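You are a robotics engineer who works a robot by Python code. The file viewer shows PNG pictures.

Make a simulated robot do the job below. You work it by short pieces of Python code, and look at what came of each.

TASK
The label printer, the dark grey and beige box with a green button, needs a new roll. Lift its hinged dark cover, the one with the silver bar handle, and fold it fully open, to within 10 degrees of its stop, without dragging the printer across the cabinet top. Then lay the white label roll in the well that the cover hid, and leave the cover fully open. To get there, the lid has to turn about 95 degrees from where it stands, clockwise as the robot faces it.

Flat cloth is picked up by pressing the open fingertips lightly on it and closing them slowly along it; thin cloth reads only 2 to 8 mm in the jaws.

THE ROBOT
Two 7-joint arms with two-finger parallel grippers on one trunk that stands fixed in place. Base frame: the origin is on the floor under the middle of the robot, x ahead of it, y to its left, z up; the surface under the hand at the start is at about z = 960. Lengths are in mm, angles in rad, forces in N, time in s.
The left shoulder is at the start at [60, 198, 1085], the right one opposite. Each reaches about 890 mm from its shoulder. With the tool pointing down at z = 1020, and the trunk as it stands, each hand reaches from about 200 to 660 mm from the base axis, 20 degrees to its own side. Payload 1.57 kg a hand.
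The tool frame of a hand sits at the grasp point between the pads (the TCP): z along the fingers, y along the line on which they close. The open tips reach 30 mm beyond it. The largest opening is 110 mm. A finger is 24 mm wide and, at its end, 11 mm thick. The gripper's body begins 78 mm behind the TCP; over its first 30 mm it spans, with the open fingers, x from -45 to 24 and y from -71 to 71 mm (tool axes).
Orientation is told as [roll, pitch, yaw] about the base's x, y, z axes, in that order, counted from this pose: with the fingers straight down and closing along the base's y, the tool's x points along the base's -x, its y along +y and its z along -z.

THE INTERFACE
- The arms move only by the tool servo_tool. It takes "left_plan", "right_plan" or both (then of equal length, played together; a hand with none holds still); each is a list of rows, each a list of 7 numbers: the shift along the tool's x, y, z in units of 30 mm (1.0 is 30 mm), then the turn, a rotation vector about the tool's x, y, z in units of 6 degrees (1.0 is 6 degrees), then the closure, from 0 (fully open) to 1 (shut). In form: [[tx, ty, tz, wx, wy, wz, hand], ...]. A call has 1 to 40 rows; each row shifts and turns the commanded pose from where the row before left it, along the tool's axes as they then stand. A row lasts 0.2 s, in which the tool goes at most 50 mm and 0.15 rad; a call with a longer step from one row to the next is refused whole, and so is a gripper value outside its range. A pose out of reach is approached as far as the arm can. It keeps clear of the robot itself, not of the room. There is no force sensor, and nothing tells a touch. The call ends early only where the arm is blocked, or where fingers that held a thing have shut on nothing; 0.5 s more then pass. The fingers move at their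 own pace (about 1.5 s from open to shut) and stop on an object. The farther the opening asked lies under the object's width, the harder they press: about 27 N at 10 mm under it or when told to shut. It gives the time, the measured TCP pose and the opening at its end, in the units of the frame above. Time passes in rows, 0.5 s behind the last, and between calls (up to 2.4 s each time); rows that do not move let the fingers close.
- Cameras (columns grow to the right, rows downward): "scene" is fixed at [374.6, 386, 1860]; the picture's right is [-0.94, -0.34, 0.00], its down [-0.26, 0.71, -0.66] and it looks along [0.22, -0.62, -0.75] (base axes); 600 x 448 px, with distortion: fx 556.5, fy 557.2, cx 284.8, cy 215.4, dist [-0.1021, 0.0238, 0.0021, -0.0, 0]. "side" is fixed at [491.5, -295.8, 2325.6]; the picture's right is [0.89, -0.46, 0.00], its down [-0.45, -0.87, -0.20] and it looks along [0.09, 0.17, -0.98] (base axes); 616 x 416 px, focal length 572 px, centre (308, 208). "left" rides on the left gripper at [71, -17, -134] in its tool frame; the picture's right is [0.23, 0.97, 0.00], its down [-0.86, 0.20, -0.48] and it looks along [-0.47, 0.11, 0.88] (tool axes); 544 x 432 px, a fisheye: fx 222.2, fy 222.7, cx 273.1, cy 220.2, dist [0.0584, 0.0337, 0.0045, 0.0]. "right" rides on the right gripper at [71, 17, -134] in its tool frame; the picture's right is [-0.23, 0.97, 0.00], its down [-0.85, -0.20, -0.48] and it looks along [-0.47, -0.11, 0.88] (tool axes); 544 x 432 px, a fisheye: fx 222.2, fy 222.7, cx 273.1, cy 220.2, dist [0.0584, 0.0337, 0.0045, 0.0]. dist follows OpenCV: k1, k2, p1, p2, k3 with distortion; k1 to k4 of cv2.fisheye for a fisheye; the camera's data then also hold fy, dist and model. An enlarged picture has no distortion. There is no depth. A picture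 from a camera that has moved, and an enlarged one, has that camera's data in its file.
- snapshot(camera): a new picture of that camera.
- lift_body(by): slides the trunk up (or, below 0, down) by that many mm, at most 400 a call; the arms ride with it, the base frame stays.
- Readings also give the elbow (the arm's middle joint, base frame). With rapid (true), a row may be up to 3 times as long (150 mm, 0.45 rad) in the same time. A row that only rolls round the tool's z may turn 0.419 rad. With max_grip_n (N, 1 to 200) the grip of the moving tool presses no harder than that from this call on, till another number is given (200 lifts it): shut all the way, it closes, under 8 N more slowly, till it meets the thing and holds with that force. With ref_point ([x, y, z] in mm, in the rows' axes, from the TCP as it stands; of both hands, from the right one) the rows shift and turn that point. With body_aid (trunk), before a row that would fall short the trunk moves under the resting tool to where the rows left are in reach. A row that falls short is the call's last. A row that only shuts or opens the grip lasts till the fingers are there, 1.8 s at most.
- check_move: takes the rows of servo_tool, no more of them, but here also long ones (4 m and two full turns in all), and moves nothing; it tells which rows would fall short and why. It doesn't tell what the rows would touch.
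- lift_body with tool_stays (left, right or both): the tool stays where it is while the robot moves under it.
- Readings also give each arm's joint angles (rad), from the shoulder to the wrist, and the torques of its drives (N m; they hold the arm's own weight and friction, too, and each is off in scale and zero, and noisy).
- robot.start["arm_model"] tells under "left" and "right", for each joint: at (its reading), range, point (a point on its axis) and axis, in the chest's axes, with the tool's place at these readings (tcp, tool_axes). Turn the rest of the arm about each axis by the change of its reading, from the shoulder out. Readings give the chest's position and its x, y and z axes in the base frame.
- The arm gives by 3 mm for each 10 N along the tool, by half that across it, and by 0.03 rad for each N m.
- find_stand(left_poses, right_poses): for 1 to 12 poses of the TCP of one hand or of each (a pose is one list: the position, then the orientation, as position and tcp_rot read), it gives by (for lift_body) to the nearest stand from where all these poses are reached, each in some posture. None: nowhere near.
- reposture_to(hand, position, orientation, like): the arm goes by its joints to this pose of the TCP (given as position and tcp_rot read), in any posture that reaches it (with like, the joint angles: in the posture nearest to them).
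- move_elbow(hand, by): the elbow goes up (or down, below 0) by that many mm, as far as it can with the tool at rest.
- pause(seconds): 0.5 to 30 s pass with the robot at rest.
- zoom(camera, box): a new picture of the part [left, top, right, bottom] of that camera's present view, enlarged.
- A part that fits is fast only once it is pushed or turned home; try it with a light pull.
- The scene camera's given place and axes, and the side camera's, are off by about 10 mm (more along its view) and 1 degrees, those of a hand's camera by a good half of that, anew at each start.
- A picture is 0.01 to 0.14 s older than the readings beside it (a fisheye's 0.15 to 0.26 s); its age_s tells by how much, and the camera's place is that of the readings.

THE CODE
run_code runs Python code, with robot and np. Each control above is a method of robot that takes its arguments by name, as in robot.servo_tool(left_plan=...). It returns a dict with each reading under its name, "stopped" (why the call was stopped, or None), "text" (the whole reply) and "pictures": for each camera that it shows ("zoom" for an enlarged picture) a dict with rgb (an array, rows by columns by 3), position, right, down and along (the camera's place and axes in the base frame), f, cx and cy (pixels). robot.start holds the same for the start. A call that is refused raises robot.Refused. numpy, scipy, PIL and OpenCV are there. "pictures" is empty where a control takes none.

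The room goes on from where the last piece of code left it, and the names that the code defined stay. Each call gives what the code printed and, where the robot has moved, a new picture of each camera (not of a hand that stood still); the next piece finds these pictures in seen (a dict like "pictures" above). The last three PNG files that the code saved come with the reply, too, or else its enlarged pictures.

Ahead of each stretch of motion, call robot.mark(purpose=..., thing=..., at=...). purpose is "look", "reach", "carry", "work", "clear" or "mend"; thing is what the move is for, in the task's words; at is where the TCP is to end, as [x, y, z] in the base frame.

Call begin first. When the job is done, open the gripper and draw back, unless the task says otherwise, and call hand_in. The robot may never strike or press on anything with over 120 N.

Request:
begin()

```text
The code runs in /workdir/runs/start0.
t: 0.0
left_position: [547.3, 198.8, 1085.0]
left_tcp_rot: [-0.001, 0.001, 0.0]
left_grip_width: 110.0
left_joint angles: [-0.48, 0.45, -0.436, 1.368, -0.168, 1.391, 0.113]
left_joint torques: [-3.72, -8.14, -0.15, -8.34, -0.02, -0.19, -0.05]
left_elbow: [212.0, 227.6, 1352.0]
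right_position: [549.7, -198.5, 1084.8]
right_tcp_rot: [0.001, 0.002, 0.001]
right_grip_width: 110.0
right_joint angles: [-0.305, 0.426, -0.188, 1.367, -0.274, 1.408, 0.183]
right_joint torques: [-5.44, -9.65, 3.31, -4.83, 0.02, 0.2, -0.11]
right_elbow: [214.7, -252.0, 1347.8]
trunk travel left (down, up): [-533.0, 57.0]
chest position: [2.2, -0.5, 1084.8]
chest axes: [[1.0, 0.0, -0.002], [0.0, 1.0, 0.0], [0.002, 0.0, 1.0]]
at 0 s; pictures: scene, right, left, side
```

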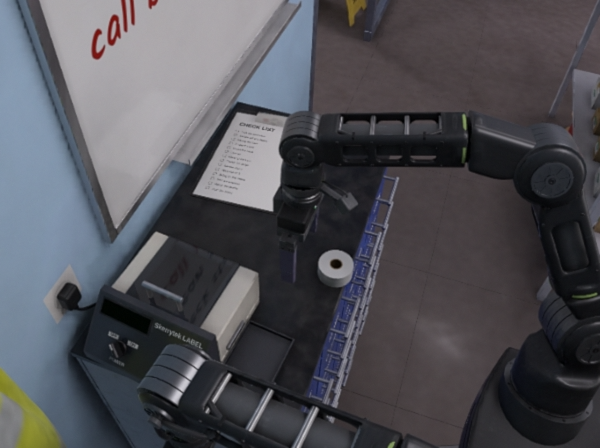

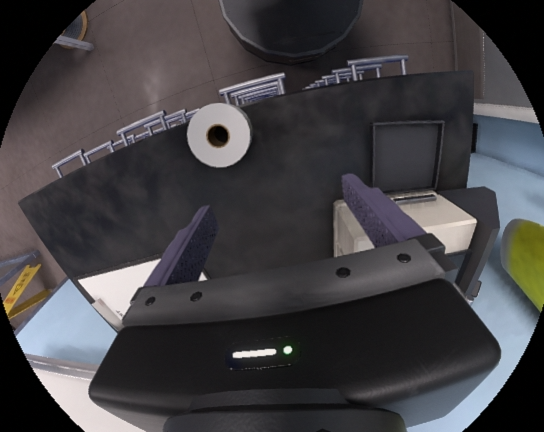

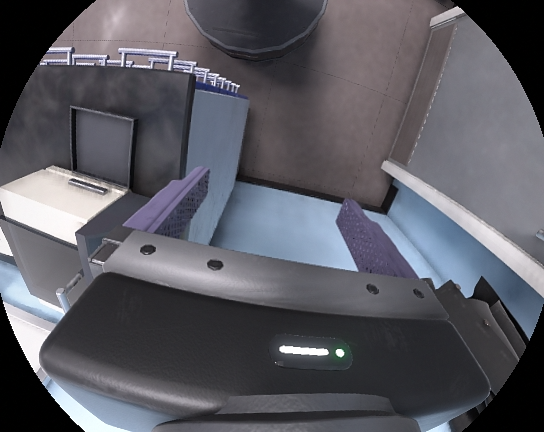

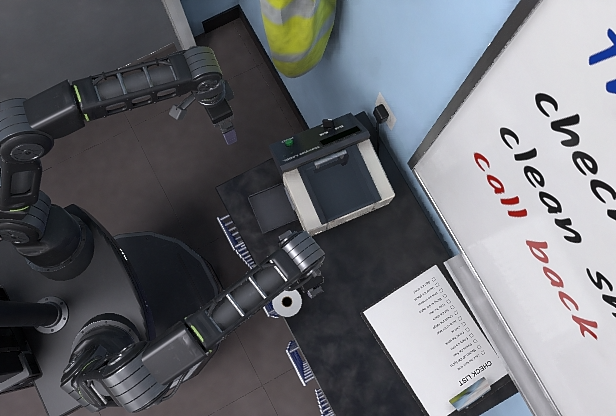

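```python
from PIL import Image
import cv2
print(robot.start.keys())
for k,p in robot.start['pictures'].items():
    print(k,{a:b for a,b in p.items() if a!='rgb'})
z1=robot.zoom(camera='scene',box=[70,210,310,400])
z2=robot.zoom(camera='side',box=[240,100,420,250])
for n,z in (('z1',z1),('z2',z2)):
    p=z['pictures']['zoom']; print({a:b for a,b in p.items() if a!='rgb'},p['rgb'].shape)
    Image.fromarray(p['rgb']).save(n+'.png')
print(robot.start['arm_model'])
```

```text
dict_keys(['stopped', 'text', 't', 'left_position', 'left_tcp_rot', 'left_grip_width', 'left_joint angles', 'left_joint torques', 'left_elbow', 'right_position', 'right_tcp_rot', 'right_grip_width', 'right_joint angles', 'right_joint torques', 'right_elbow', 'trunk travel left (down, up)', 'chest position', 'chest axes', 'pictures', 'arm_model'])
scene {'position': array([ 374.6,  386. , 1860. ]), 'right': array([-0.9402, -0.3406,  0.    ]), 'down': array([-0.257 ,  0.7094, -0.6563]), 'along': array([ 0.2235, -0.6171, -0.7545]), 'f': 556.5, 'cx': 284.8, 'cy': 215.4, 'fy': 557.2, 'dist': array([-0.1021,  0.0238,  0.0021, -0.    ,  0.    ]), 'model': 'radial', 'age_s': 0.017}
right {'position': array([ 475.5, -183. , 1220.5]), 'right': array([ 2.262e-01,  9.741e-01, -6.000e-04]), 'down': array([ 0.8566, -0.1987,  0.4764]), 'along': array([ 0.4638, -0.1083, -0.8792]), 'f': 222.2, 'cx': 273.1, 'cy': 220.2, 'fy': 222.7, 'dist': array([0.0584, 0.0337, 0.0045, 0.    ]), 'model': 'fisheye', 'age_s': 0.185}
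left {'position': array([ 477.1,  180.8, 1218.7]), 'right': array([-0.2267,  0.974 ,  0.001 ]), 'down': array([0.8558, 0.1987, 0.4776]), 'along': array([ 0.4651,  0.1092, -0.8785]), 'f': 222.2, 'cx': 273.1, 'cy': 220.2, 'fy': 222.7, 'dist': array([0.0584, 0.0337, 0.0045, 0.    ]), 'model': 'fisheye', 'age_s': 0.187}
side {'position': array([ 491.5, -295.8, 2325.6]), 'right': array([ 0.886 , -0.4636,  0.    ]), 'down': array([-0.4546, -0.8689, -0.1956]), 'along': array([ 0.0907,  0.1734, -0.9807]), 'f': 571.5, 'cx': 308.0, 'cy': 208.0, 'age_s': 0.028}
{'position': array([ 374.6,  386. , 1860. ]), 'right': array([-0.9402, -0.3406,  0.    ]), 'down': array([-0.257 ,  0.7094, -0.6563]), 'along': array([ 0.2235, -0.6171, -0.7545]), 'f': 1279.8, 'cx': 523.8, 'cy': 12.9, 'age_s': 0.017} (447, 600, 3)
{'position': array([ 491.5, -295.8, 2325.6]), 'right': array([ 0.886 , -0.4636,  0.    ]), 'down': array([-0.4546, -0.8689, -0.1956]), 'along': array([ 0.0907,  0.1734, -0.9807]), 'f': 1584.9, 'cx': 247.0, 'cy': 299.5, 'age_s': 0.028} (416, 616, 3)
{'left': {'at': [-0.48031, 0.45029, -0.43598, 1.36764, -0.16668, 1.39103, 0.1131], 'range': [[-2.25147, 2.25147], [-1.46608, 2.05949], [-2.56563, 2.56563], [0.03491, 2.56563], [-2.86234, 2.86234], [-1.41372, 1.41372], [-3.00197, 3.00197]], 'point': [[58.2, 143.5, -150.2], [57.9, 198.5, 0.3], [93.4, 209.5, 84.9], [209.4, 230.4, 269.0], [321.1, 223.8, 285.2], [544.0, 198.6, 245.2], [544.2, 198.6, 175.2]], 'axis': [[-0.0019, 0.3429, 0.9394], [0.4626, 0.8331, -0.3032], [-0.3842, -0.1199, -0.9154], [0.082, 0.9832, -0.1631], [-0.9782, 0.1107, 0.1757], [0.1125, 0.9936, 0.0003], [-0.0033, 0.0001, 1.0]], 'slides': [False, False, False, False, False, False, False], 'tcp': [544.8, 198.5, 2.2], 'tool_axes': [[-1.0, -0.0004, -0.0033], [-0.0004, 1.0,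 -0.0001], [0.0033, -0.0001, -1.0]]}, 'right': {'at': [-0.30613, 0.42586, -0.1878, 1.36624, -0.27314, 1.40883, 0.18413], 'range': [[-2.25147, 2.25147], [-1.46608, 2.05949], [-2.56563, 2.56563], [0.03491, 2.56563], [-2.86234, 2.86234], [-1.41372, 1.41372], [-3.00197, 3.00197]], 'point': [[58.2, -143.4, -150.2], [57.9, -198.4, 0.4], [94.1, -216.4, 83.4], [211.5, -250.4, 264.7], [322.7, -239.6, 282.0], [543.8, -198.4, 246.0], [544.1, -198.4, 176.0]], 'axis': [[0.0019, 0.3429, -0.9394], [-0.302, 0.8957, 0.3263], [0.3921, -0.1953, 0.899], [-0.1344, 0.9545, 0.266], [0.9707, 0.1808, -0.1582], [-0.1832, 0.9831, -0.0004], [0.0031, 0.0002, -1.0]], 'slides': [False, False, False, False, False, False, False], 'tcp': [544.6, -198.4, 3.0], 'tool_axes': [[-1.0, -0.0001, -0.0031], [-0.0001, 1.0, 0.0002], [0.0031, 0.0002, -1.0]]}}
at 0 s; pictures: z1.png, z2.png
```

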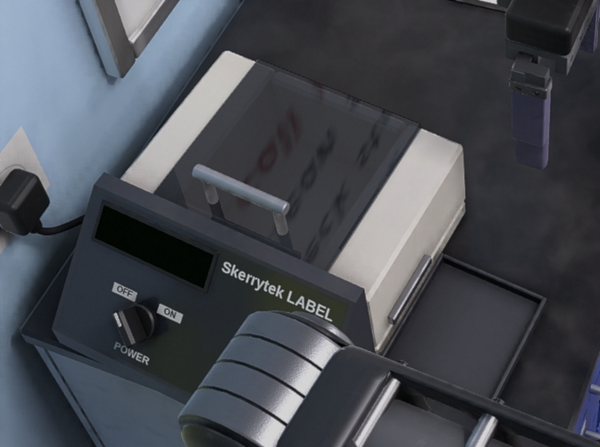

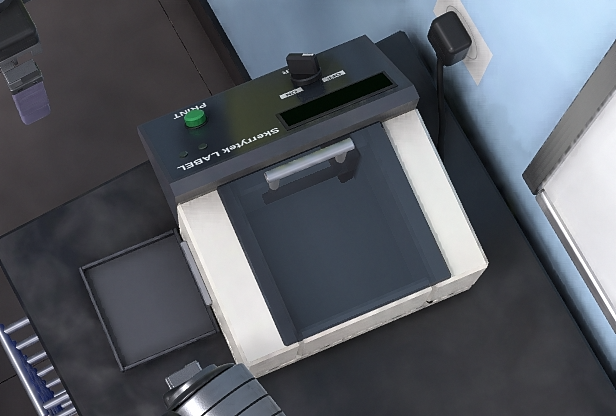

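```python
Z={}
def zm(name,cam,box):
    p=robot.zoom(camera=cam,box=box)['pictures']['zoom']; Z[name]=p
    Image.fromarray(p['rgb']).save(name+'.png'); print(name,p['f'],p['cx'],p['cy'],p['rgb'].shape)
    return p
Z['z1']=z1['pictures']['zoom'];Z['z2']=z2['pictures']['zoom']
zm('a1','scene',[110,225,260,337])
zm('a2','side',[285,135,405,235])
zm('a3','right',[320,160,520,320])
```

```text
a1 2190.2 697.6 -37.4 (447, 600, 3)
a2 2377.3 154.1 303.7 (416, 616, 3)
a3 366.1 -78.5 218.9 (544, 544, 3)
at 0 s; pictures: a1.png, a2.png, a3.png
```

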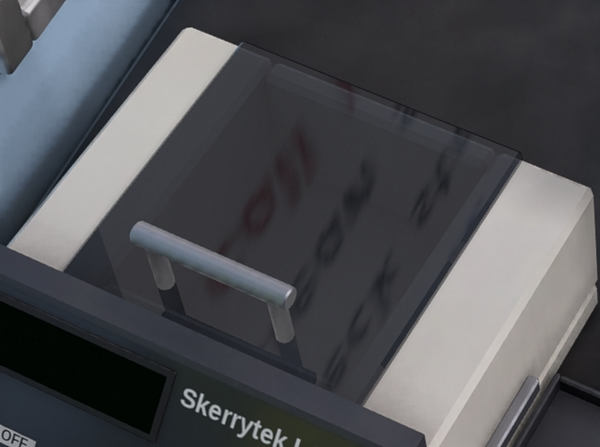

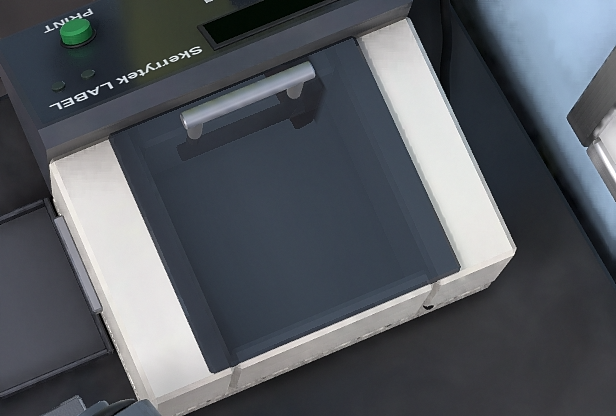

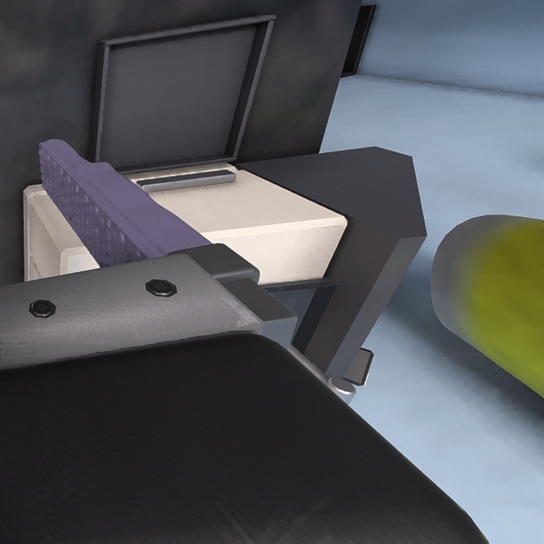

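```python
def ray(p,u,v):
    f=p['f'];fy=p.get('fy',f)
    K=np.array([[f,0,p['cx']],[0,fy,p['cy']],[0,0,1.]])
    pt=np.array([[[u,v]]],float)
    if p.get('model')=='fisheye': x,y=cv2.fisheye.undistortPoints(pt,K,np.array(p['dist'],float))[0,0]
    elif p.get('model')=='radial': x,y=cv2.undistortPoints(pt,K,np.array(p['dist'],float))[0,0]
    else: x,y=(u-p['cx'])/f,(v-p['cy'])/fy
    d=x*np.array(p['right'])+y*np.array(p['down'])+np.array(p['along'])
    return np.array(p['position'],float),d/np.linalg.norm(d)
def tri(*rs):
    A=np.zeros((3,3));b=np.zeros(3)
    for o,d in rs:
        M=np.eye(3)-np.outer(d,d);A+=M;b+=M@o
    X=np.linalg.solve(A,b)
    return X,[float(np.linalg.norm(np.cross(X-o,d))) for o,d in rs]
def onz(r,z):
    o,d=r; return o+d*(z-o[2])/d[2]
def proj(p,X):
    X=np.atleast_2d(np.array(X,float))-p['position']
    c=np.stack([X@p['right'],X@p['down'],X@p['along']],1)
    f=p['f'];fy=p.get('fy',f)
    K=np.array([[f,0,p['cx']],[0,fy,p['cy']],[0,0,1.]])
    if p.get('model')=='fisheye': return cv2.fisheye.projectPoints(c[None],np.zeros(3),np.zeros(3),K,np.array(p['dist'],float))[0][0]
    if p.get('model')=='radial': return cv2.projectPoints(c,np.zeros(3),np.zeros(3),K,np.array(p['dist'],float))[0][:,0]
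    return np.stack([f*c[:,0]/c[:,2]+p['cx'],fy*c[:,1]/c[:,2]+p['cy']],1)
np.set_printoptions(precision=1,suppress=True)
S0=robot.start['pictures']
pairs={'bar_near':((290,296),(184,119)),'bar_far':((136,232),(313,69)),
'hinge_near':((521,154),(211,372)),'hinge_far':((241,43),(461,269)),
'post_near_base':((285,337),(195,134)),'post_far_base':((165,285),(294,94)),
'body_far_back':((188,28),(515,248)),'body_near_back':((590,188),(157,402))}
for k,(a,b) in pairs.items():
    print(k,tri(ray(Z['a1'],*a),ray(Z['a2'],*b)))
zm('b1','scene',[300,235,380,295])
zm('b2','side',[255,275,325,330])
zm('b3','left',[0,140,180,330])
```

```text
bar_near (array([ 672.3,    0.5, 1125.8]), [10.961122112676156, 10.961122112675957])
bar_far (array([ 745. ,   -6.1, 1124.4]), [10.645808562915054, 10.645808562915134])
hinge_near (array([ 627. , -119.6, 1085.8]), [11.699574194940503, 11.699574194940531])
hinge_far (array([ 770. , -131.8, 1087.9]), [10.957215169112548, 10.957215169112214])
post_near_base (array([ 679.7,   -0.4, 1089.7]), [11.88228588286737, 11.882285882867604])
post_far_base (array([ 737.1,   -5.3, 1090.6]), [11.758600327115005, 11.75860032711503])
body_far_back (array([ 801.2, -134.9, 1082.3]), [9.641162121044408, 9.6411621210447])
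body_near_back (array([ 595. , -119.4, 1075.9]), [11.71715937487789, 11.717159374878])
b1 4130.3 -111.2 -145.6 (447, 600, 3)
b2 4322.4 444.1 -506.8 (416, 616, 3)
b3 126.8 271.8 271.8 (544, 544, 3)
at 0 s; pictures: b1.png, b2.png, b3.png
```

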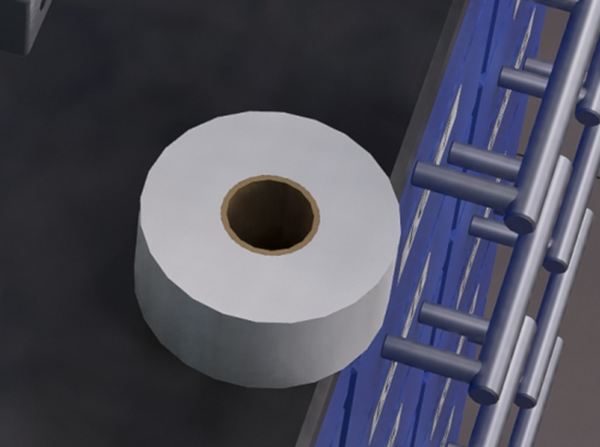

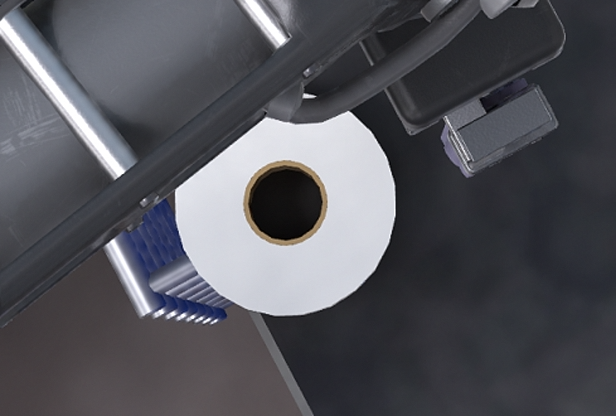

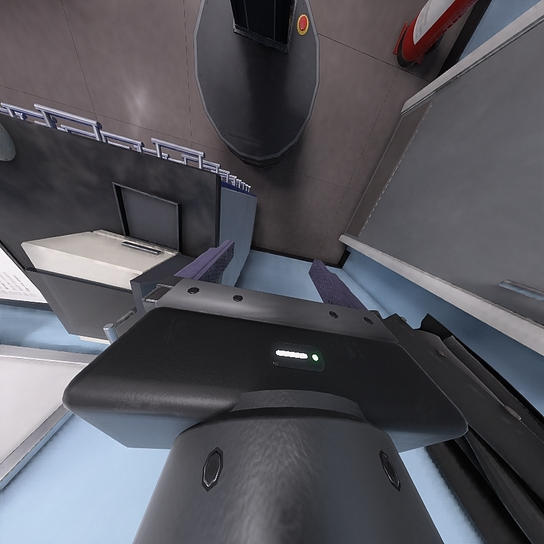

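```python
zm('c1','right',[350,50,510,240])
zm('c2','left',[40,50,220,230])
zm('c3','left',[0,150,130,330])
```

```text
c1 239.8 29.5 514.1 (544, 544, 3)
c2 246.7 528.9 528.9 (544, 544, 3)
c3 204.9 439.1 104.5 (544, 544, 3)
at 0 s; pictures: c1.png, c2.png, c3.png
```

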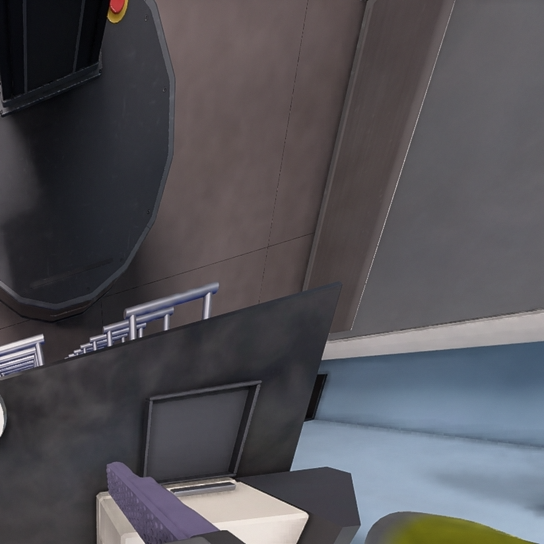

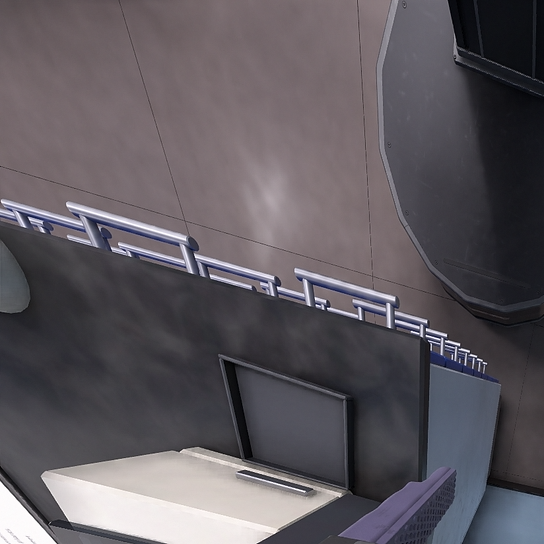

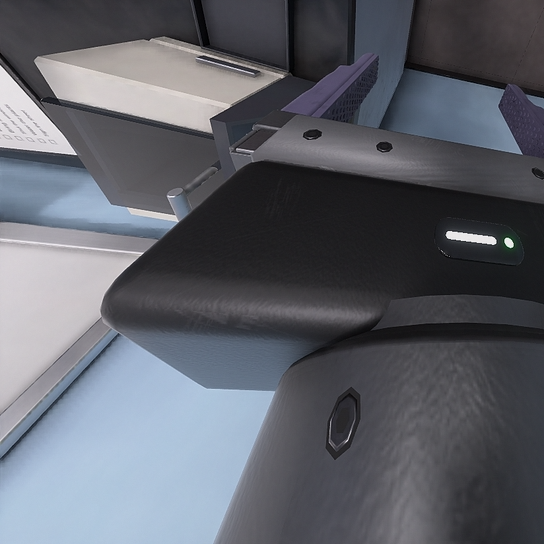

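```python
zm('d1','scene',[240,180,380,290])
zm('d2','side',[160,70,270,150])
zm('d3','right',[150,80,290,250])
```

```text
d1 2255.3 197.1 143.7 (447, 600, 3)
d2 2971.7 791.6 717.6 (416, 616, 3)
d3 594.5 447.4 456.9 (544, 544, 3)
at 0 s; pictures: d1.png, d2.png, d3.png
```

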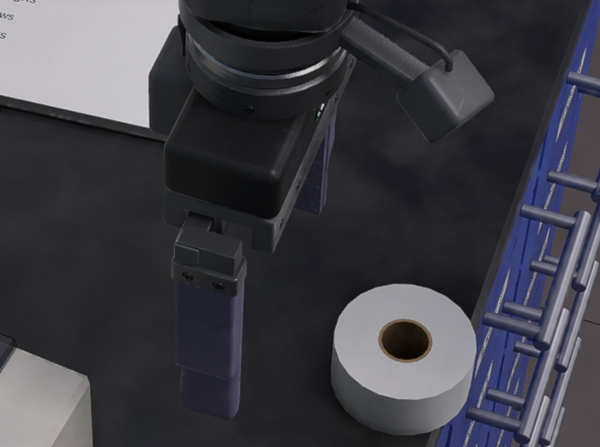

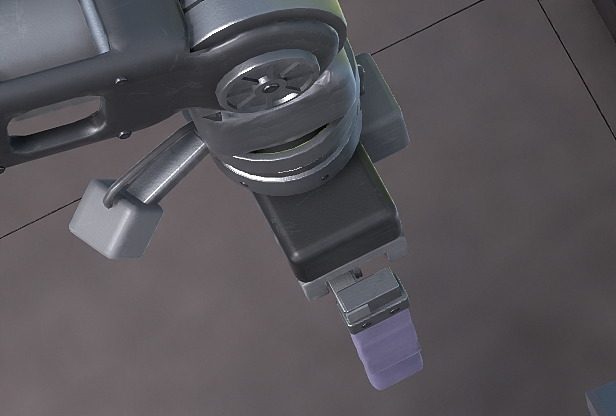

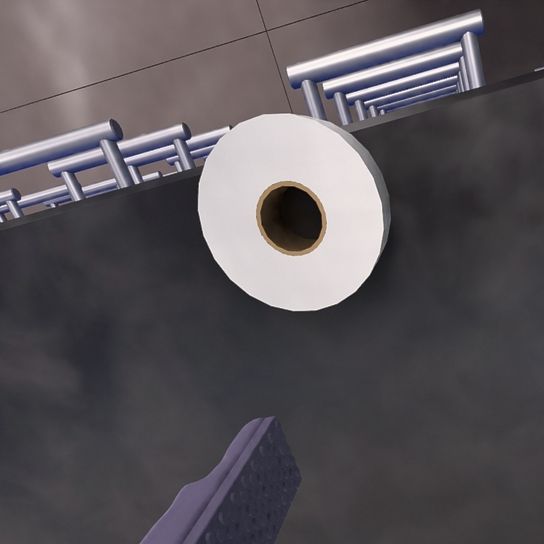

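```python
from scipy.optimize import least_squares
from scipy.spatial.transform import Rotation as Rot
CAM={'z1':'scene','z2':'side','a1':'scene','a2':'side','a3':'right','b1':'scene','b2':'side','b3':'left','c1':'right','c2':'left','c3':'left','d1':'scene','d2':'side','d3':'right'}
for k in S0: Z['s_'+k]=S0[k];CAM['s_'+k]=k
obs={
'roll':[('b1',270,215),('b2',286,203),('d3',291.5,218)],
'tray_r':[('z1',547,297),('z2',123,370),('c1',149,398),('c2',219,354)],
'tray_l':[('z2',80,268),('c1',262,380),('c2',351,395)],
'bar_near':[('a1',290,296),('a2',184,119),('c3',175,193),('a3',341,387)],
'bar_far':[('a1',136,232),('a2',313,69)],
'hinge_near':[('a1',521,154),('a2',211,372),('c3',42,99)],
'hinge_far':[('a1',241,43),('a2',461,269),('c3',112,204)],
'post_near_base':[('a1',285,337),('a2',195,134)],
'post_far_base':[('a1',165,285),('a2',294,94)],
'cab_corner':[('c1',341,282),('c2',429,340),('s_side',215,186)],
}
known={'rf':([549.7,-198.5+66,1054.8],[('d1',208,415)]),'lf':([547.3,198.8-66,1055],[('d2',400,381)])}
cams=['scene','side','left','right']
def corr(p,c):
    q=dict(p);R=np.stack([p['right'],p['down'],p['along']],1)
    u,_,vt=np.linalg.svd(R);R=u@vt
    q['position']=np.array(p['position'])+R@c[:3]
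    R=R@Rot.from_rotvec(c[3:]).as_matrix()
    q['right'],q['down'],q['along']=R.T
    return q
def bundle(obs,known,show=True):
    names=list(obs)
    X0=[tri(*[ray(Z[n],u,v) for n,u,v in obs[k]])[0] for k in names]
    sig={'scene':[7,7,12,.012,.012,.012],'side':[7,7,12,.012,.012,.012],'left':[3.5,3.5,5,.007,.007,.007],'right':[3.5,3.5,5,.007,.007,.007]}
    def res(x,det=False):
        C={c:x[6*i:6*i+6] for i,c in enumerate(cams)}
        r=[C[c]/sig[c] for c in cams]
        P={n:corr(Z[n],C[CAM[n]]) for n in Z if n in CAM}
        for i,k in enumerate(names+list(known)):
            X=x[24+3*i:27+3*i] if k in obs else np.array(known[k][0])
            for n,u,v in (obs[k] if k in obs else known[k][1]):
                dist=np.linalg.norm(X-P[n]['position'])
                s=max(1.0,(0.7 if k in obs else 1.5)*P[n]['f']/dist)
                e=(proj(P[n],X)[0]-[u,v])
                if det: print('   ',k,n,e,round(s,1))
                r.append(e/s)
        return np.concatenate(r)
    s=least_squares(res,np.concatenate([np.zeros(24)]+X0),loss='soft_l1',f_scale=2,x_scale='jac')
    if show: res(s.x,True)
    C={c:s.x[6*i:6*i+6] for i,c in enumerate(cams)}
    for c in cams: print(c,C[c][:3],np.degrees(C[c][3:]))
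    X={k:s.x[24+3*i:27+3*i] for i,k in enumerate(names)}
    cov=np.linalg.inv(s.jac.T@s.jac);sd=np.sqrt(np.diag(cov))
    for i,k in enumerate(names): print(k,X[k],sd[24+3*i:27+3*i])
    return C,X
C,X=bundle(obs,known)
```

```text
roll b1 [-0.4  0.3] 2.7
    roll b2 [-0.1 -0.4] 2.3
    roll d3 [-0.5 -0.1] 1.7
    tray_r z1 [0.  0.1] 1.0
    tray_r z2 [0.1 1. ] 1.0
    tray_r c1 [0.8 0.3] 1.0
    tray_r c2 [0.1 0.1] 1.0
    tray_l z2 [-1.3 -0.8] 1.0
    tray_l c1 [-0.9 -0.5] 1.0
    tray_l c2 [-0.7  1. ] 1.0
    bar_near a1 [-0.8  1. ] 1.7
    bar_near a2 [0.3 1.2] 1.3
    bar_near c3 [-0.2  0.1] 1.0
    bar_near a3 [ 0.2 -0. ] 1.0
    bar_far a1 [-0.8 -0.1] 1.6
    bar_far a2 [-0.4  0.5] 1.3
    hinge_near a1 [ 0.1 -0.1] 1.6
    hinge_near a2 [ 0.3 -0.5] 1.3
    hinge_near c3 [-0.  -0.5] 1.0
    hinge_far a1 [ 0.1 -0.6] 1.5
    hinge_far a2 [-0.3 -0. ] 1.3
    hinge_far c3 [0.3 0.1] 1.0
    post_near_base a1 [0.8 0.1] 1.6
    post_near_base a2 [ 0.4 -0.5] 1.3
    post_far_base a1 [1.1 0.2] 1.6
    post_far_base a2 [ 0.6 -0.7] 1.3
    cab_corner c1 [0.2 0.4] 1.0
    cab_corner c2 [ 0.3 -0.3] 1.0
    cab_corner s_side [0.5 0.9] 1.0
    rf d1 [-1.  -2.4] 3.5
    lf d2 [ 0.8 -0.6] 3.3
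scene [1.6 3.2 0.1] [ 0.2  0.3 -0.4]
side [ 7.3  1.3 -5.4] [-0.   0.8  0.2]
left [-3.5  5.3  1.3] [-0.2  0.1 -0.1]
right [-0.   1.6 -2.9] [-0.3 -0.2 -0. ]
roll [ 489.8 -246.4  989.2] [1.5 2.7 4.1]
tray_r [513.9 -76.1 972. ] [1.3 1.5 3.7]
tray_l [521.5  24.5 969.9] [1.3 1.4 3.8]
bar_near [ 686.5  -11.  1099.7] [1.8 1.4 2.9]
bar_far [ 761.3  -18.  1098.3] [2.4 1.6 3.4]
hinge_near [ 638.7 -133.4 1063.4] [1.7 1.8 3.2]
hinge_far [ 786.  -147.1 1063.5] [2.7 2.1 3.4]
post_near_base [ 693.9  -12.1 1063.2] [1.9 1.4 3.4]
post_far_base [ 753.4  -17.3 1063.2] [2.4 1.5 3.6]
cab_corner [463.1  86.  954.6] [1.5 1.6 4.1]
at 0 s; pictures: none, as the robot has not moved
```

```python
zm('e1','side',[310,195,370,240]);CAM['e1']='side'
zm('e2','side',[300,140,370,187]);CAM['e2']='side'
zm('e3','left',[0,190,100,320]);CAM['e3']='left'
```

```text
e1 5283.0 12.2 120.2 (416, 616, 3)
e2 5029.0 70.4 599.6 (416, 616, 3)
e3 230.7 494.5 49.1 (544, 544, 3)
at 0 s; pictures: e1.png, e2.png, e3.png
```

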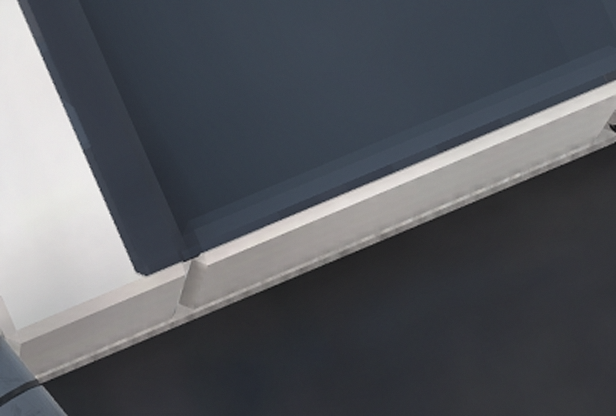

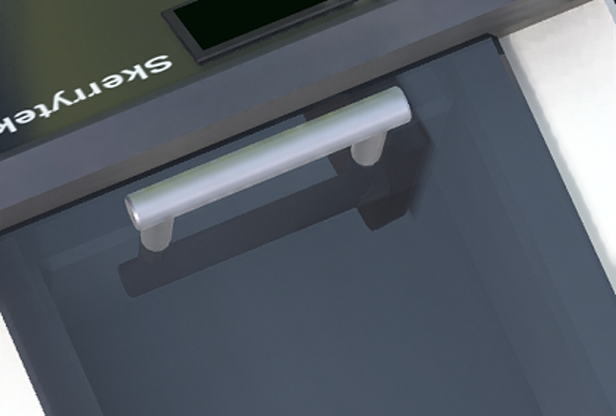

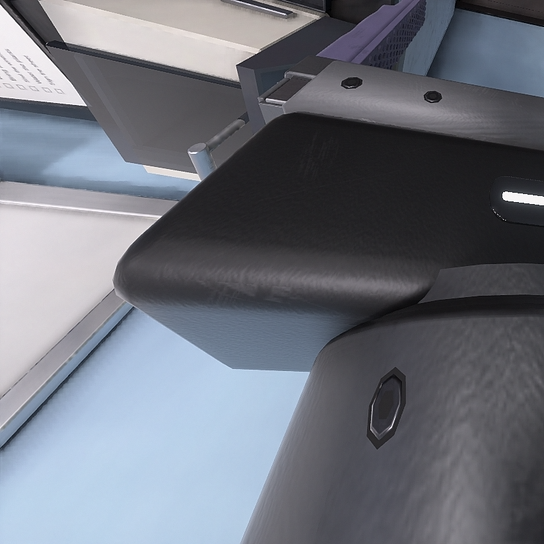

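```python
zm('f1','scene',[200,245,280,305]);CAM['f1']='scene'
zm('f2','scene',[120,265,210,332]);CAM['f2']='scene'
zm('f3','right',[320,185,400,265]);CAM['f3']='right'
```

```text
f1 4130.3 633.7 -219.6 (447, 600, 3)
f2 3633.6 1089.2 -323.1 (447, 600, 3)
f3 1298.3 -277.9 240.4 (544, 544, 3)
at 0 s; pictures: f1.png, f2.png, f3.png
```

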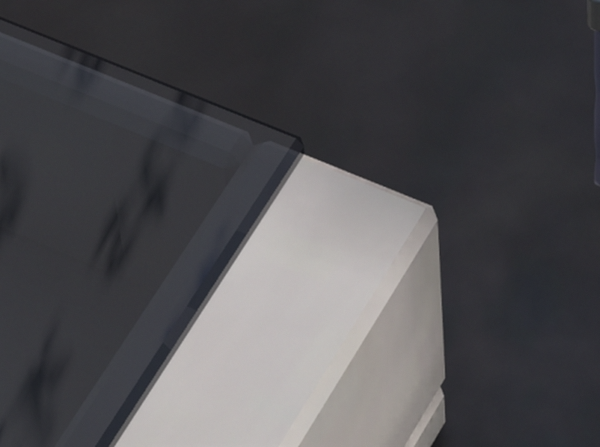

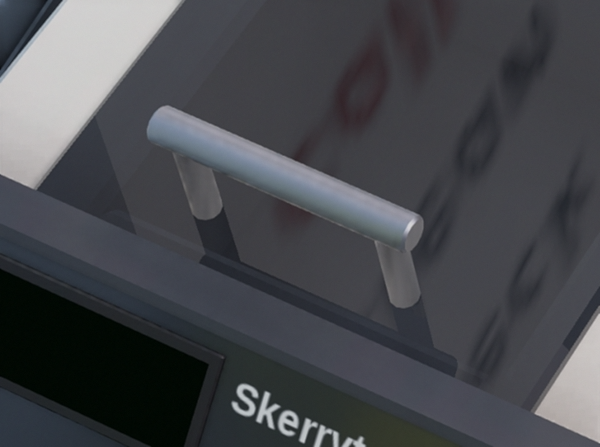

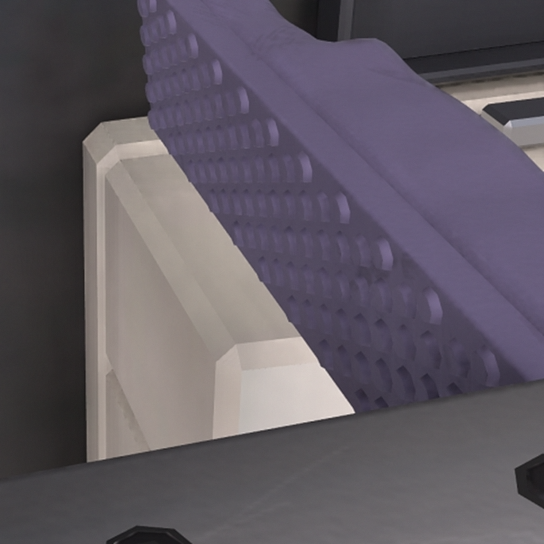

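```python
def P(n): return corr(Z[n],C[CAM[n]])
ex=X['hinge_far']-X['hinge_near'];ex[2]=0;ex/=np.linalg.norm(ex);ez=np.array([0,0,1.]);ey=np.cross(ez,ex)
O=(X['hinge_far']+X['hinge_near'])/2
RL=np.stack([ex,ey,ez],1)
loc=lambda p:(np.array(p)-O)@RL
wor=lambda l:O+np.array(l,float)@RL.T
print(O,np.degrees(np.arctan2(ex[1],ex[0])))
for k in X: print(k,loc(X[k]))
def T(*o):
    x,e=tri(*[ray(P(n),u,v) for n,u,v in o]);return x,loc(x),np.round(e,1)
print('panel top back far',T(('z1',107,173),('z2',420,99)))
print('panel top back near',T(('z1',365,289),('z2',175,196),('a3',427,234),('c3',210,118)))
print('panel top front near',T(('z1',358,303),('z2',170,184)))
print('lid front far',loc(onz(ray(P('e2'),495,35),1063.4)))
print('well inner top corner back near',loc(onz(ray(P('e1'),188,228),1056)))
print('well inner front near',loc(onz(ray(P('e2'),52,288),1056)))
print('well inner front far',loc(onz(ray(P('e2'),455,112),1056)))
print('whiteboard corner',T(('s_scene',110,243),('s_side',409,165)))
print('wb tray end',T(('s_scene',189,165),('s_side',443,263)))
print('wb tray end2',T(('s_scene',172,160),('s_side',457,257)))
for n,pts in (('b2',[(175,205),(396,205),(286,316)]),('b1',[(140,212),(400,222),(270,323)]),('d3',[(198,200),(385,222),(300,311)])):
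    print(n,[np.linalg.norm(onz(ray(P(n),*q),X['roll'][2])-X['roll']).round(1) for q in pts])
# bar diameter
print(np.hypot(14,37)*np.linalg.norm(X['bar_near']-P('e2')['position'])/Z['e2']['f'])
# roll height
for h in (28,30,32,34,36):
    c=np.array([X['roll']+[34.5*np.cos(a),34.5*np.sin(a),-h] for a in np.linspace(0,6.28,100)])
    print(h,proj(P('b1'),c)[:,1].max())
```

```text
[ 712.3 -140.2 1063.4] -5.305476739614274
roll [-211.8 -126.3  -74.2]
tray_r [-203.5   45.6  -91.4]
tray_l [-205.2  146.4  -93.5]
bar_near [-37.7 126.3  36.3]
bar_far [ 37.5 126.2  34.9]
hinge_near [-74.    0.   -0.1]
hinge_far [74.  -0.   0.1]
post_near_base [-30.2 125.9  -0.2]
post_far_base [ 29.5 126.2  -0.2]
cab_corner [-269.1  202.2 -108.8]
panel top back far (array([ 833.1,   -5.7, 1075.3]), array([107.9, 145.2,  11.9]), array([1., 1.]))
panel top back near (array([ 613.6,   17.6, 1079.8]), array([-112.9,  148. ,   16.4]), array([1. , 3.6, 3.7, 1.1]))
panel top front near (array([ 616.6,   26.5, 1075.1]), array([-110.7,  157.2,   11.7]), array([0.5, 0.5]))
lid front far [ 73.4 143.3  -0. ]
well inner top corner back near [-58.1   6.3  -7.4]
well inner front near [-59.9 126.2  -7.4]
well inner front far [ 56.8 129.8  -7.4]
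whiteboard corner (array([ 887.7, -102.4, 1049.2]), array([171.1,  53.9, -14.2]), array([1.8, 1.8]))
wb tray end (array([ 839.5, -336.2, 1055.2]), array([ 144.8, -183.4,   -8.2]), array([1.4, 1.4]))
wb tray end2 (array([ 877.3, -338.3, 1054.7]), array([ 182.6, -182. ,   -8.7]), array([4.4, 4.4]))
b2 [np.float64(33.9), np.float64(33.7), np.float64(34.1)]
b1 [np.float64(33.7), np.float64(33.8), np.float64(33.9)]
d3 [np.float64(33.7), np.float64(34.7), np.float64(34.5)]
10.060058225532249
28 386.9456629637831
30 391.26680925593894
32 395.5758499283876
34 399.8728357805113
36 404.1578173278606
at 0 s; pictures: none, as the robot has not moved
```

```python
R0=np.diag([-1.,1,-1])
def Rof(rpy): return Rot.from_euler('xyz',rpy).as_matrix()@R0
def rpy(R): return Rot.from_matrix(R@R0).as_euler('xyz')
def pose(r,h='right'): return np.array(r[h+'_position'],float),Rof(r[h+'_tcp_rot'])
def Rx(d): return Rot.from_euler('x',d,degrees=True).as_matrix()
def Ry(d): return Rot.from_euler('y',d,degrees=True).as_matrix()
def Rz(d): return Rot.from_euler('z',d,degrees=True).as_matrix()
def rows(start,seq):
    p,R=start;out=[]
    for q,Q,w in seq:
        out.append([*(R.T@(q-p)/30),*(np.degrees(Rot.from_matrix(R.T@Q).as_rotvec())/6),float(np.clip(1-w/110,0,1))]);p,R=q,Q
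    return [[float(a) for a in r] for r in out]
def slerp(A,B,s): return A@Rot.from_rotvec(s*Rot.from_matrix(A.T@B).as_rotvec()).as_matrix()
def bez(pts,s):
    pts=[np.array(p,float) for p in pts]
    while len(pts)>1: pts=[a*(1-s)+b*s for a,b in zip(pts,pts[1:])]
    return pts[0]
def ease(s): s=np.clip(s,0,1);return s*s*(3-2*s)
TH=38
barL=np.array([0,126.2,35.5]);hinL=np.array([0,0.5,-2.])
def lidpose(a,back=0):
    phi=-15+52*(a/95)**2
    R=RL@Rx(phi)@Ry(-TH)@R0
    b=wor(hinL+Rx(a)@(barL-hinL))
    return b-(12+back)*R[:,2],R
cur=pose(robot.start)
pg,Rg=lidpose(0,45)
print(pg,Rg[:,2]*100,np.degrees(rpy(Rg)))
N=14
app=[(bez([cur[0],cur[0]+[10,10,70],pg+[-45,-25,45],pg],ease(s)),slerp(cur[1],Rg,ease(s)),110-66*ease(s*1.3)) for s in np.arange(1,N+1)/N]
seq=app+[(*lidpose(0),44)]+[(*lidpose(a),44) for a in np.arange(7,106,7)]
print(robot.check_move(right_plan=rows(cur,seq))['text'])
for th in (15,20,25):
    R=RL@Rz(-5)@Ry(-th)@R0;p=wor([0,68,-60])-20*R[:,2]
    print(th,robot.check_move(right_plan=rows(cur,[(p+[0,0,110],R,70),(p,R,70)]))['text'])
for q,Q,w in app: print(loc(q+30*Q[:,2]),round(w))
print(np.abs(np.array(rows(cur,app))).max(0))
```

```text
[ 690.1    0.2 1142.3] [ 59.4 -26.  -76.1] [-18.8 -36.5   6.1]
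every row is in reach
15 right hand would fall short: row 1, 2 (row 1: joint 6 at its end (1 is at the shoulder); short by 133.0 mm and 0.192 rad; another posture of the arm reaches the last pose; with body_aid the robot looks for a place from which the rows are in reach)
20 right hand would fall short: row 1 (row 1: joint 6 at its end (1 is at the shoulder); short by 27.0 mm and 0.035 rad; another posture of the arm reaches the last pose; with body_aid the robot looks for a place from which the rows are in reach)
25 every row is in reach
[-155.9  -72.5   -5.6] 108
[-153.4  -70.2    2.7] 104
[-148.6  -63.8   14.6] 97
[-140.8  -51.3   28.6] 89
[-129.5  -32.1   42.7] 81
[-115.2   -6.8   55.3] 71
[-98.6  22.3  65.1] 63
[-80.8  52.1  71.1] 55
[-63.4  79.2  73.1] 49
[-47.7 101.1  71.5] 45
[-34.6 116.6  67.3] 44
[-24.8 125.9  62.1] 44
[-18.7 130.4  57.8] 44
[-16.6 131.7  56.1] 44
[0.7 0.9 0.5 0.3 0.7 0.  0.6]
at 0 s; pictures: scene, side
```

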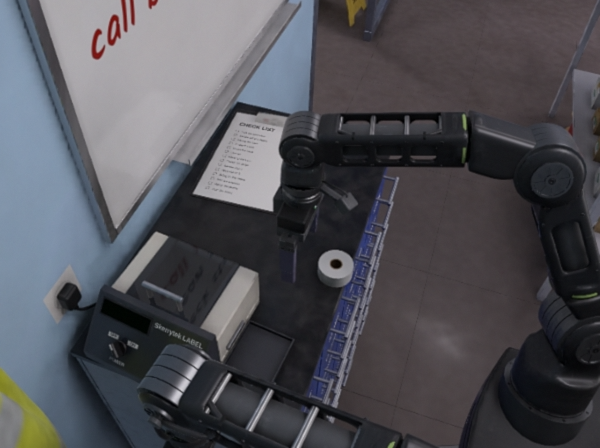

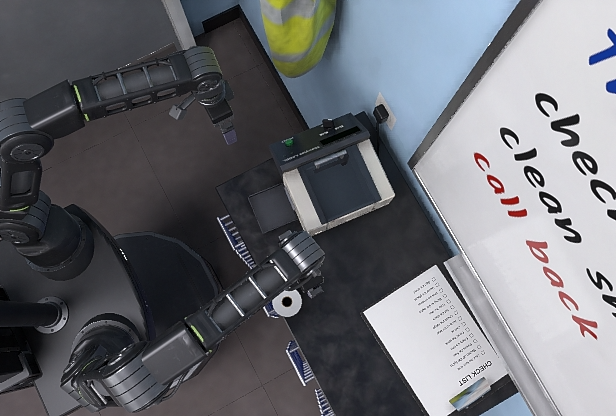

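```python
robot.mark(purpose='reach',thing='silver bar handle of the cover',at=[float(v) for v in lidpose(0)[0]])
LOG=[]
def go(seq,start=None,**k):
    global cmd,last
    r=robot.servo_tool(right_plan=rows(start or cmd,seq),**k)
    cmd=(seq[-1][0],seq[-1][1]);last=r;LOG.append(r)
    p,R=pose(r)
    with np.printoptions(precision=2):
        print('stopped',r['stopped'],'pos',p,'err',p-cmd[0],'rot err deg',np.degrees(Rot.from_matrix(R@cmd[1].T).as_rotvec()),'w',r['right_grip_width'])
        print(' q',r['right_joint angles'],'tau',r['right_joint torques'],'elbow',r['right_elbow'],'chest',r['chest position'])
    return r
cmd=cur
r=go(app)
print(r['text'])
zm('g1','right',[200,130,360,290])
zm('g2','scene',[110,225,260,337])
zm('g3','side',[285,115,405,215])
```

```text
stopped None pos [ 688.5   -1.2 1144.7] err [-1.63 -1.44  2.4 ] rot err deg [ 0.22  0.02 -0.23] w 45.7
 q [-0.721, 0.827, -0.244, 0.988, -0.742, 1.155, 0.71] tau [-5.87, -12.19, 1.6, -6.32, -0.86, -0.14, -0.11] elbow [254.5, -112.1, 1307.9] chest [2.4, -0.1, 1085.0]
t: 4.0
left_position: [547.5, 199.1, 1085.1]
left_tcp_rot: [-0.001, 0.002, 0.0]
left_grip_width: 110.0
left_joint angles: [-0.48, 0.452, -0.436, 1.365, -0.166, 1.393, 0.113]
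left_joint torques: [-3.92, -8.18, -0.07, -8.16, -0.01, -0.14, -0.06]
left_elbow: [212.0, 227.6, 1352.0]
right_position: [688.5, -1.2, 1144.7]
right_tcp_rot: [-0.323, -0.637, 0.1]
right_grip_width: 45.7
right_joint angles: [-0.721, 0.827, -0.244, 0.988, -0.742, 1.155, 0.71]
right_joint torques: [-5.87, -12.19, 1.6, -6.32, -0.86, -0.14, -0.11]
right_elbow: [254.5, -112.1, 1307.9]
right joints allow a turn about the tool's z of: [2.443, -3.84]
trunk travel left (down, up): [-533.0, 57.0]
chest position: [2.4, -0.1, 1085.0]
chest axes: [[1.0, 0.0, -0.002], [0.0, 1.0, -0.0006], [0.002, 0.0006, 1.0]]
g1 695.4 246.7 308.7 (544, 544, 3)
g2 2190.2 697.6 -37.4 (447, 600, 3)
g3 2377.3 154.1 386.9 (416, 616, 3)
at 4 s; pictures: scene, right, side, g1.png, g2.png, g3.png
```

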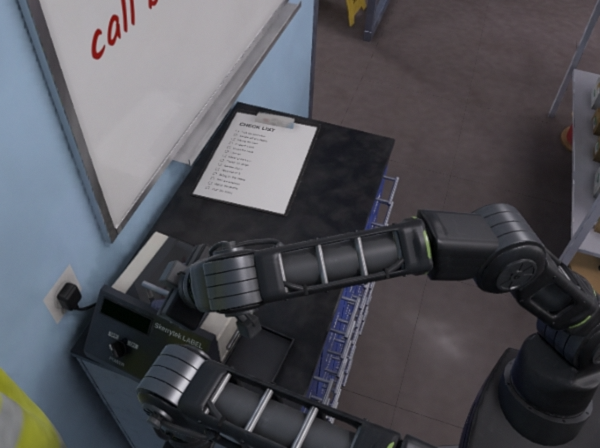

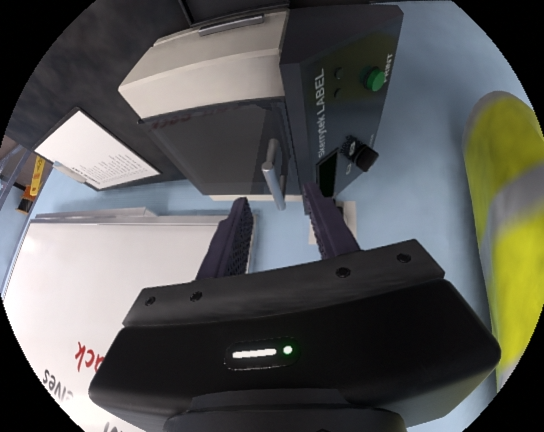

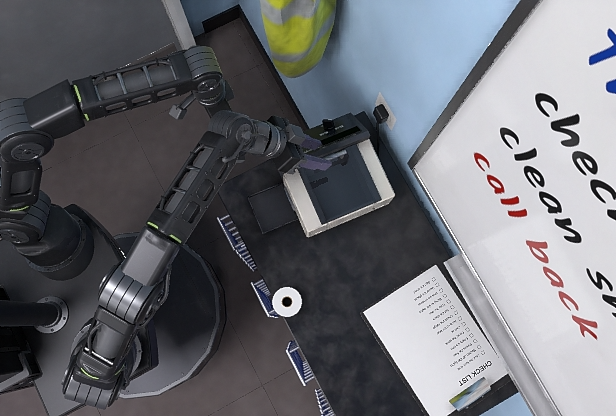

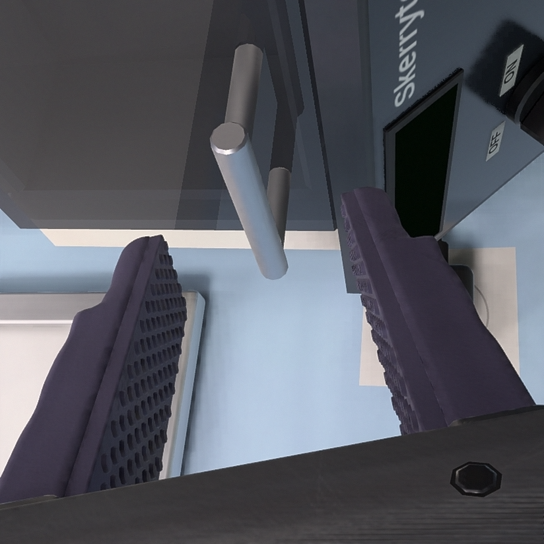

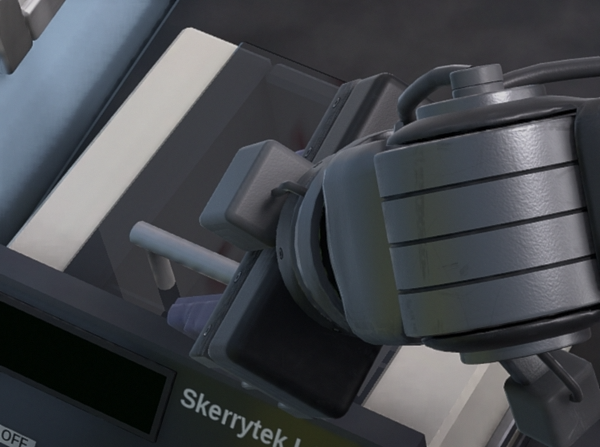

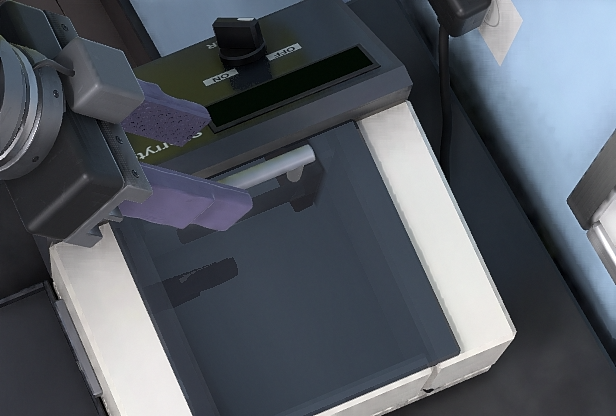

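```python
CAM.update({'g1':'right','g2':'scene','g3':'side'})
zm('g4','right',[110,60,300,220]);CAM['g4']='right'
def overlay(n,pts,segs=(),name=None,sc=2):
    im=cv2.resize(np.ascontiguousarray(Z[n]['rgb']),None,fx=sc,fy=sc,interpolation=cv2.INTER_CUBIC);p=P(n)
    for q in pts:
        u,v=proj(p,q)[0];cv2.circle(im,(int((u+.5)*sc),int((v+.5)*sc)),3,(255,0,0),1)
    for a,b in segs:
        uv=proj(p,np.linspace(a,b,8));cv2.polylines(im,[((uv+.5)*sc).astype(np.int32)],False,(0,255,0),1)
    Image.fromarray(im).save(name or 'o_'+n+'.png')
def fingersegs(p,R,w):
    s=[]
    for sg in (-1,1):
        c=[p+R@np.array(v) for v in ([12,sg*w/2,-40],[12,sg*w/2,30],[-12,sg*w/2,30],[-12,sg*w/2,-40])]
        s+=list(zip(c,c[1:]))
    return s
def fk(r,h='right'):
    m=robot.start['arm_model'][h];R=np.eye(3);t=np.zeros(3)
    for q,a,pt,ax in zip(r[h+'_joint angles'],m['at'],m['point'],m['axis']):
        Q=Rot.from_rotvec(np.array(ax)*(q-a)).as_matrix();pt=np.array(pt)
        t=t+R@(pt-Q@pt);R=R@Q
    A=np.array(r['chest axes']).T
    return np.array(r['chest position'])+A@(R@m['tcp']+t),A@R@np.array(m['tool_axes']).T
print(fk(robot.start)[0],fk(last)[0],pose(last)[0],cmd[0])
p,R=pose(last)
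overlay('g1',X.values(),fingersegs(p,R,45.7))
overlay('g3',X.values(),fingersegs(p,R,45.7))
```

```text
g4 478.5 476.6 505.7 (544, 544, 3)
[ 546.8 -199.6 1086.2] [ 686.7   -1.7 1146.6] [ 688.5   -1.2 1144.7] [ 690.1    0.2 1142.3]
at 4 s; pictures: g4.png, o_g1.png, o_g3.png
```

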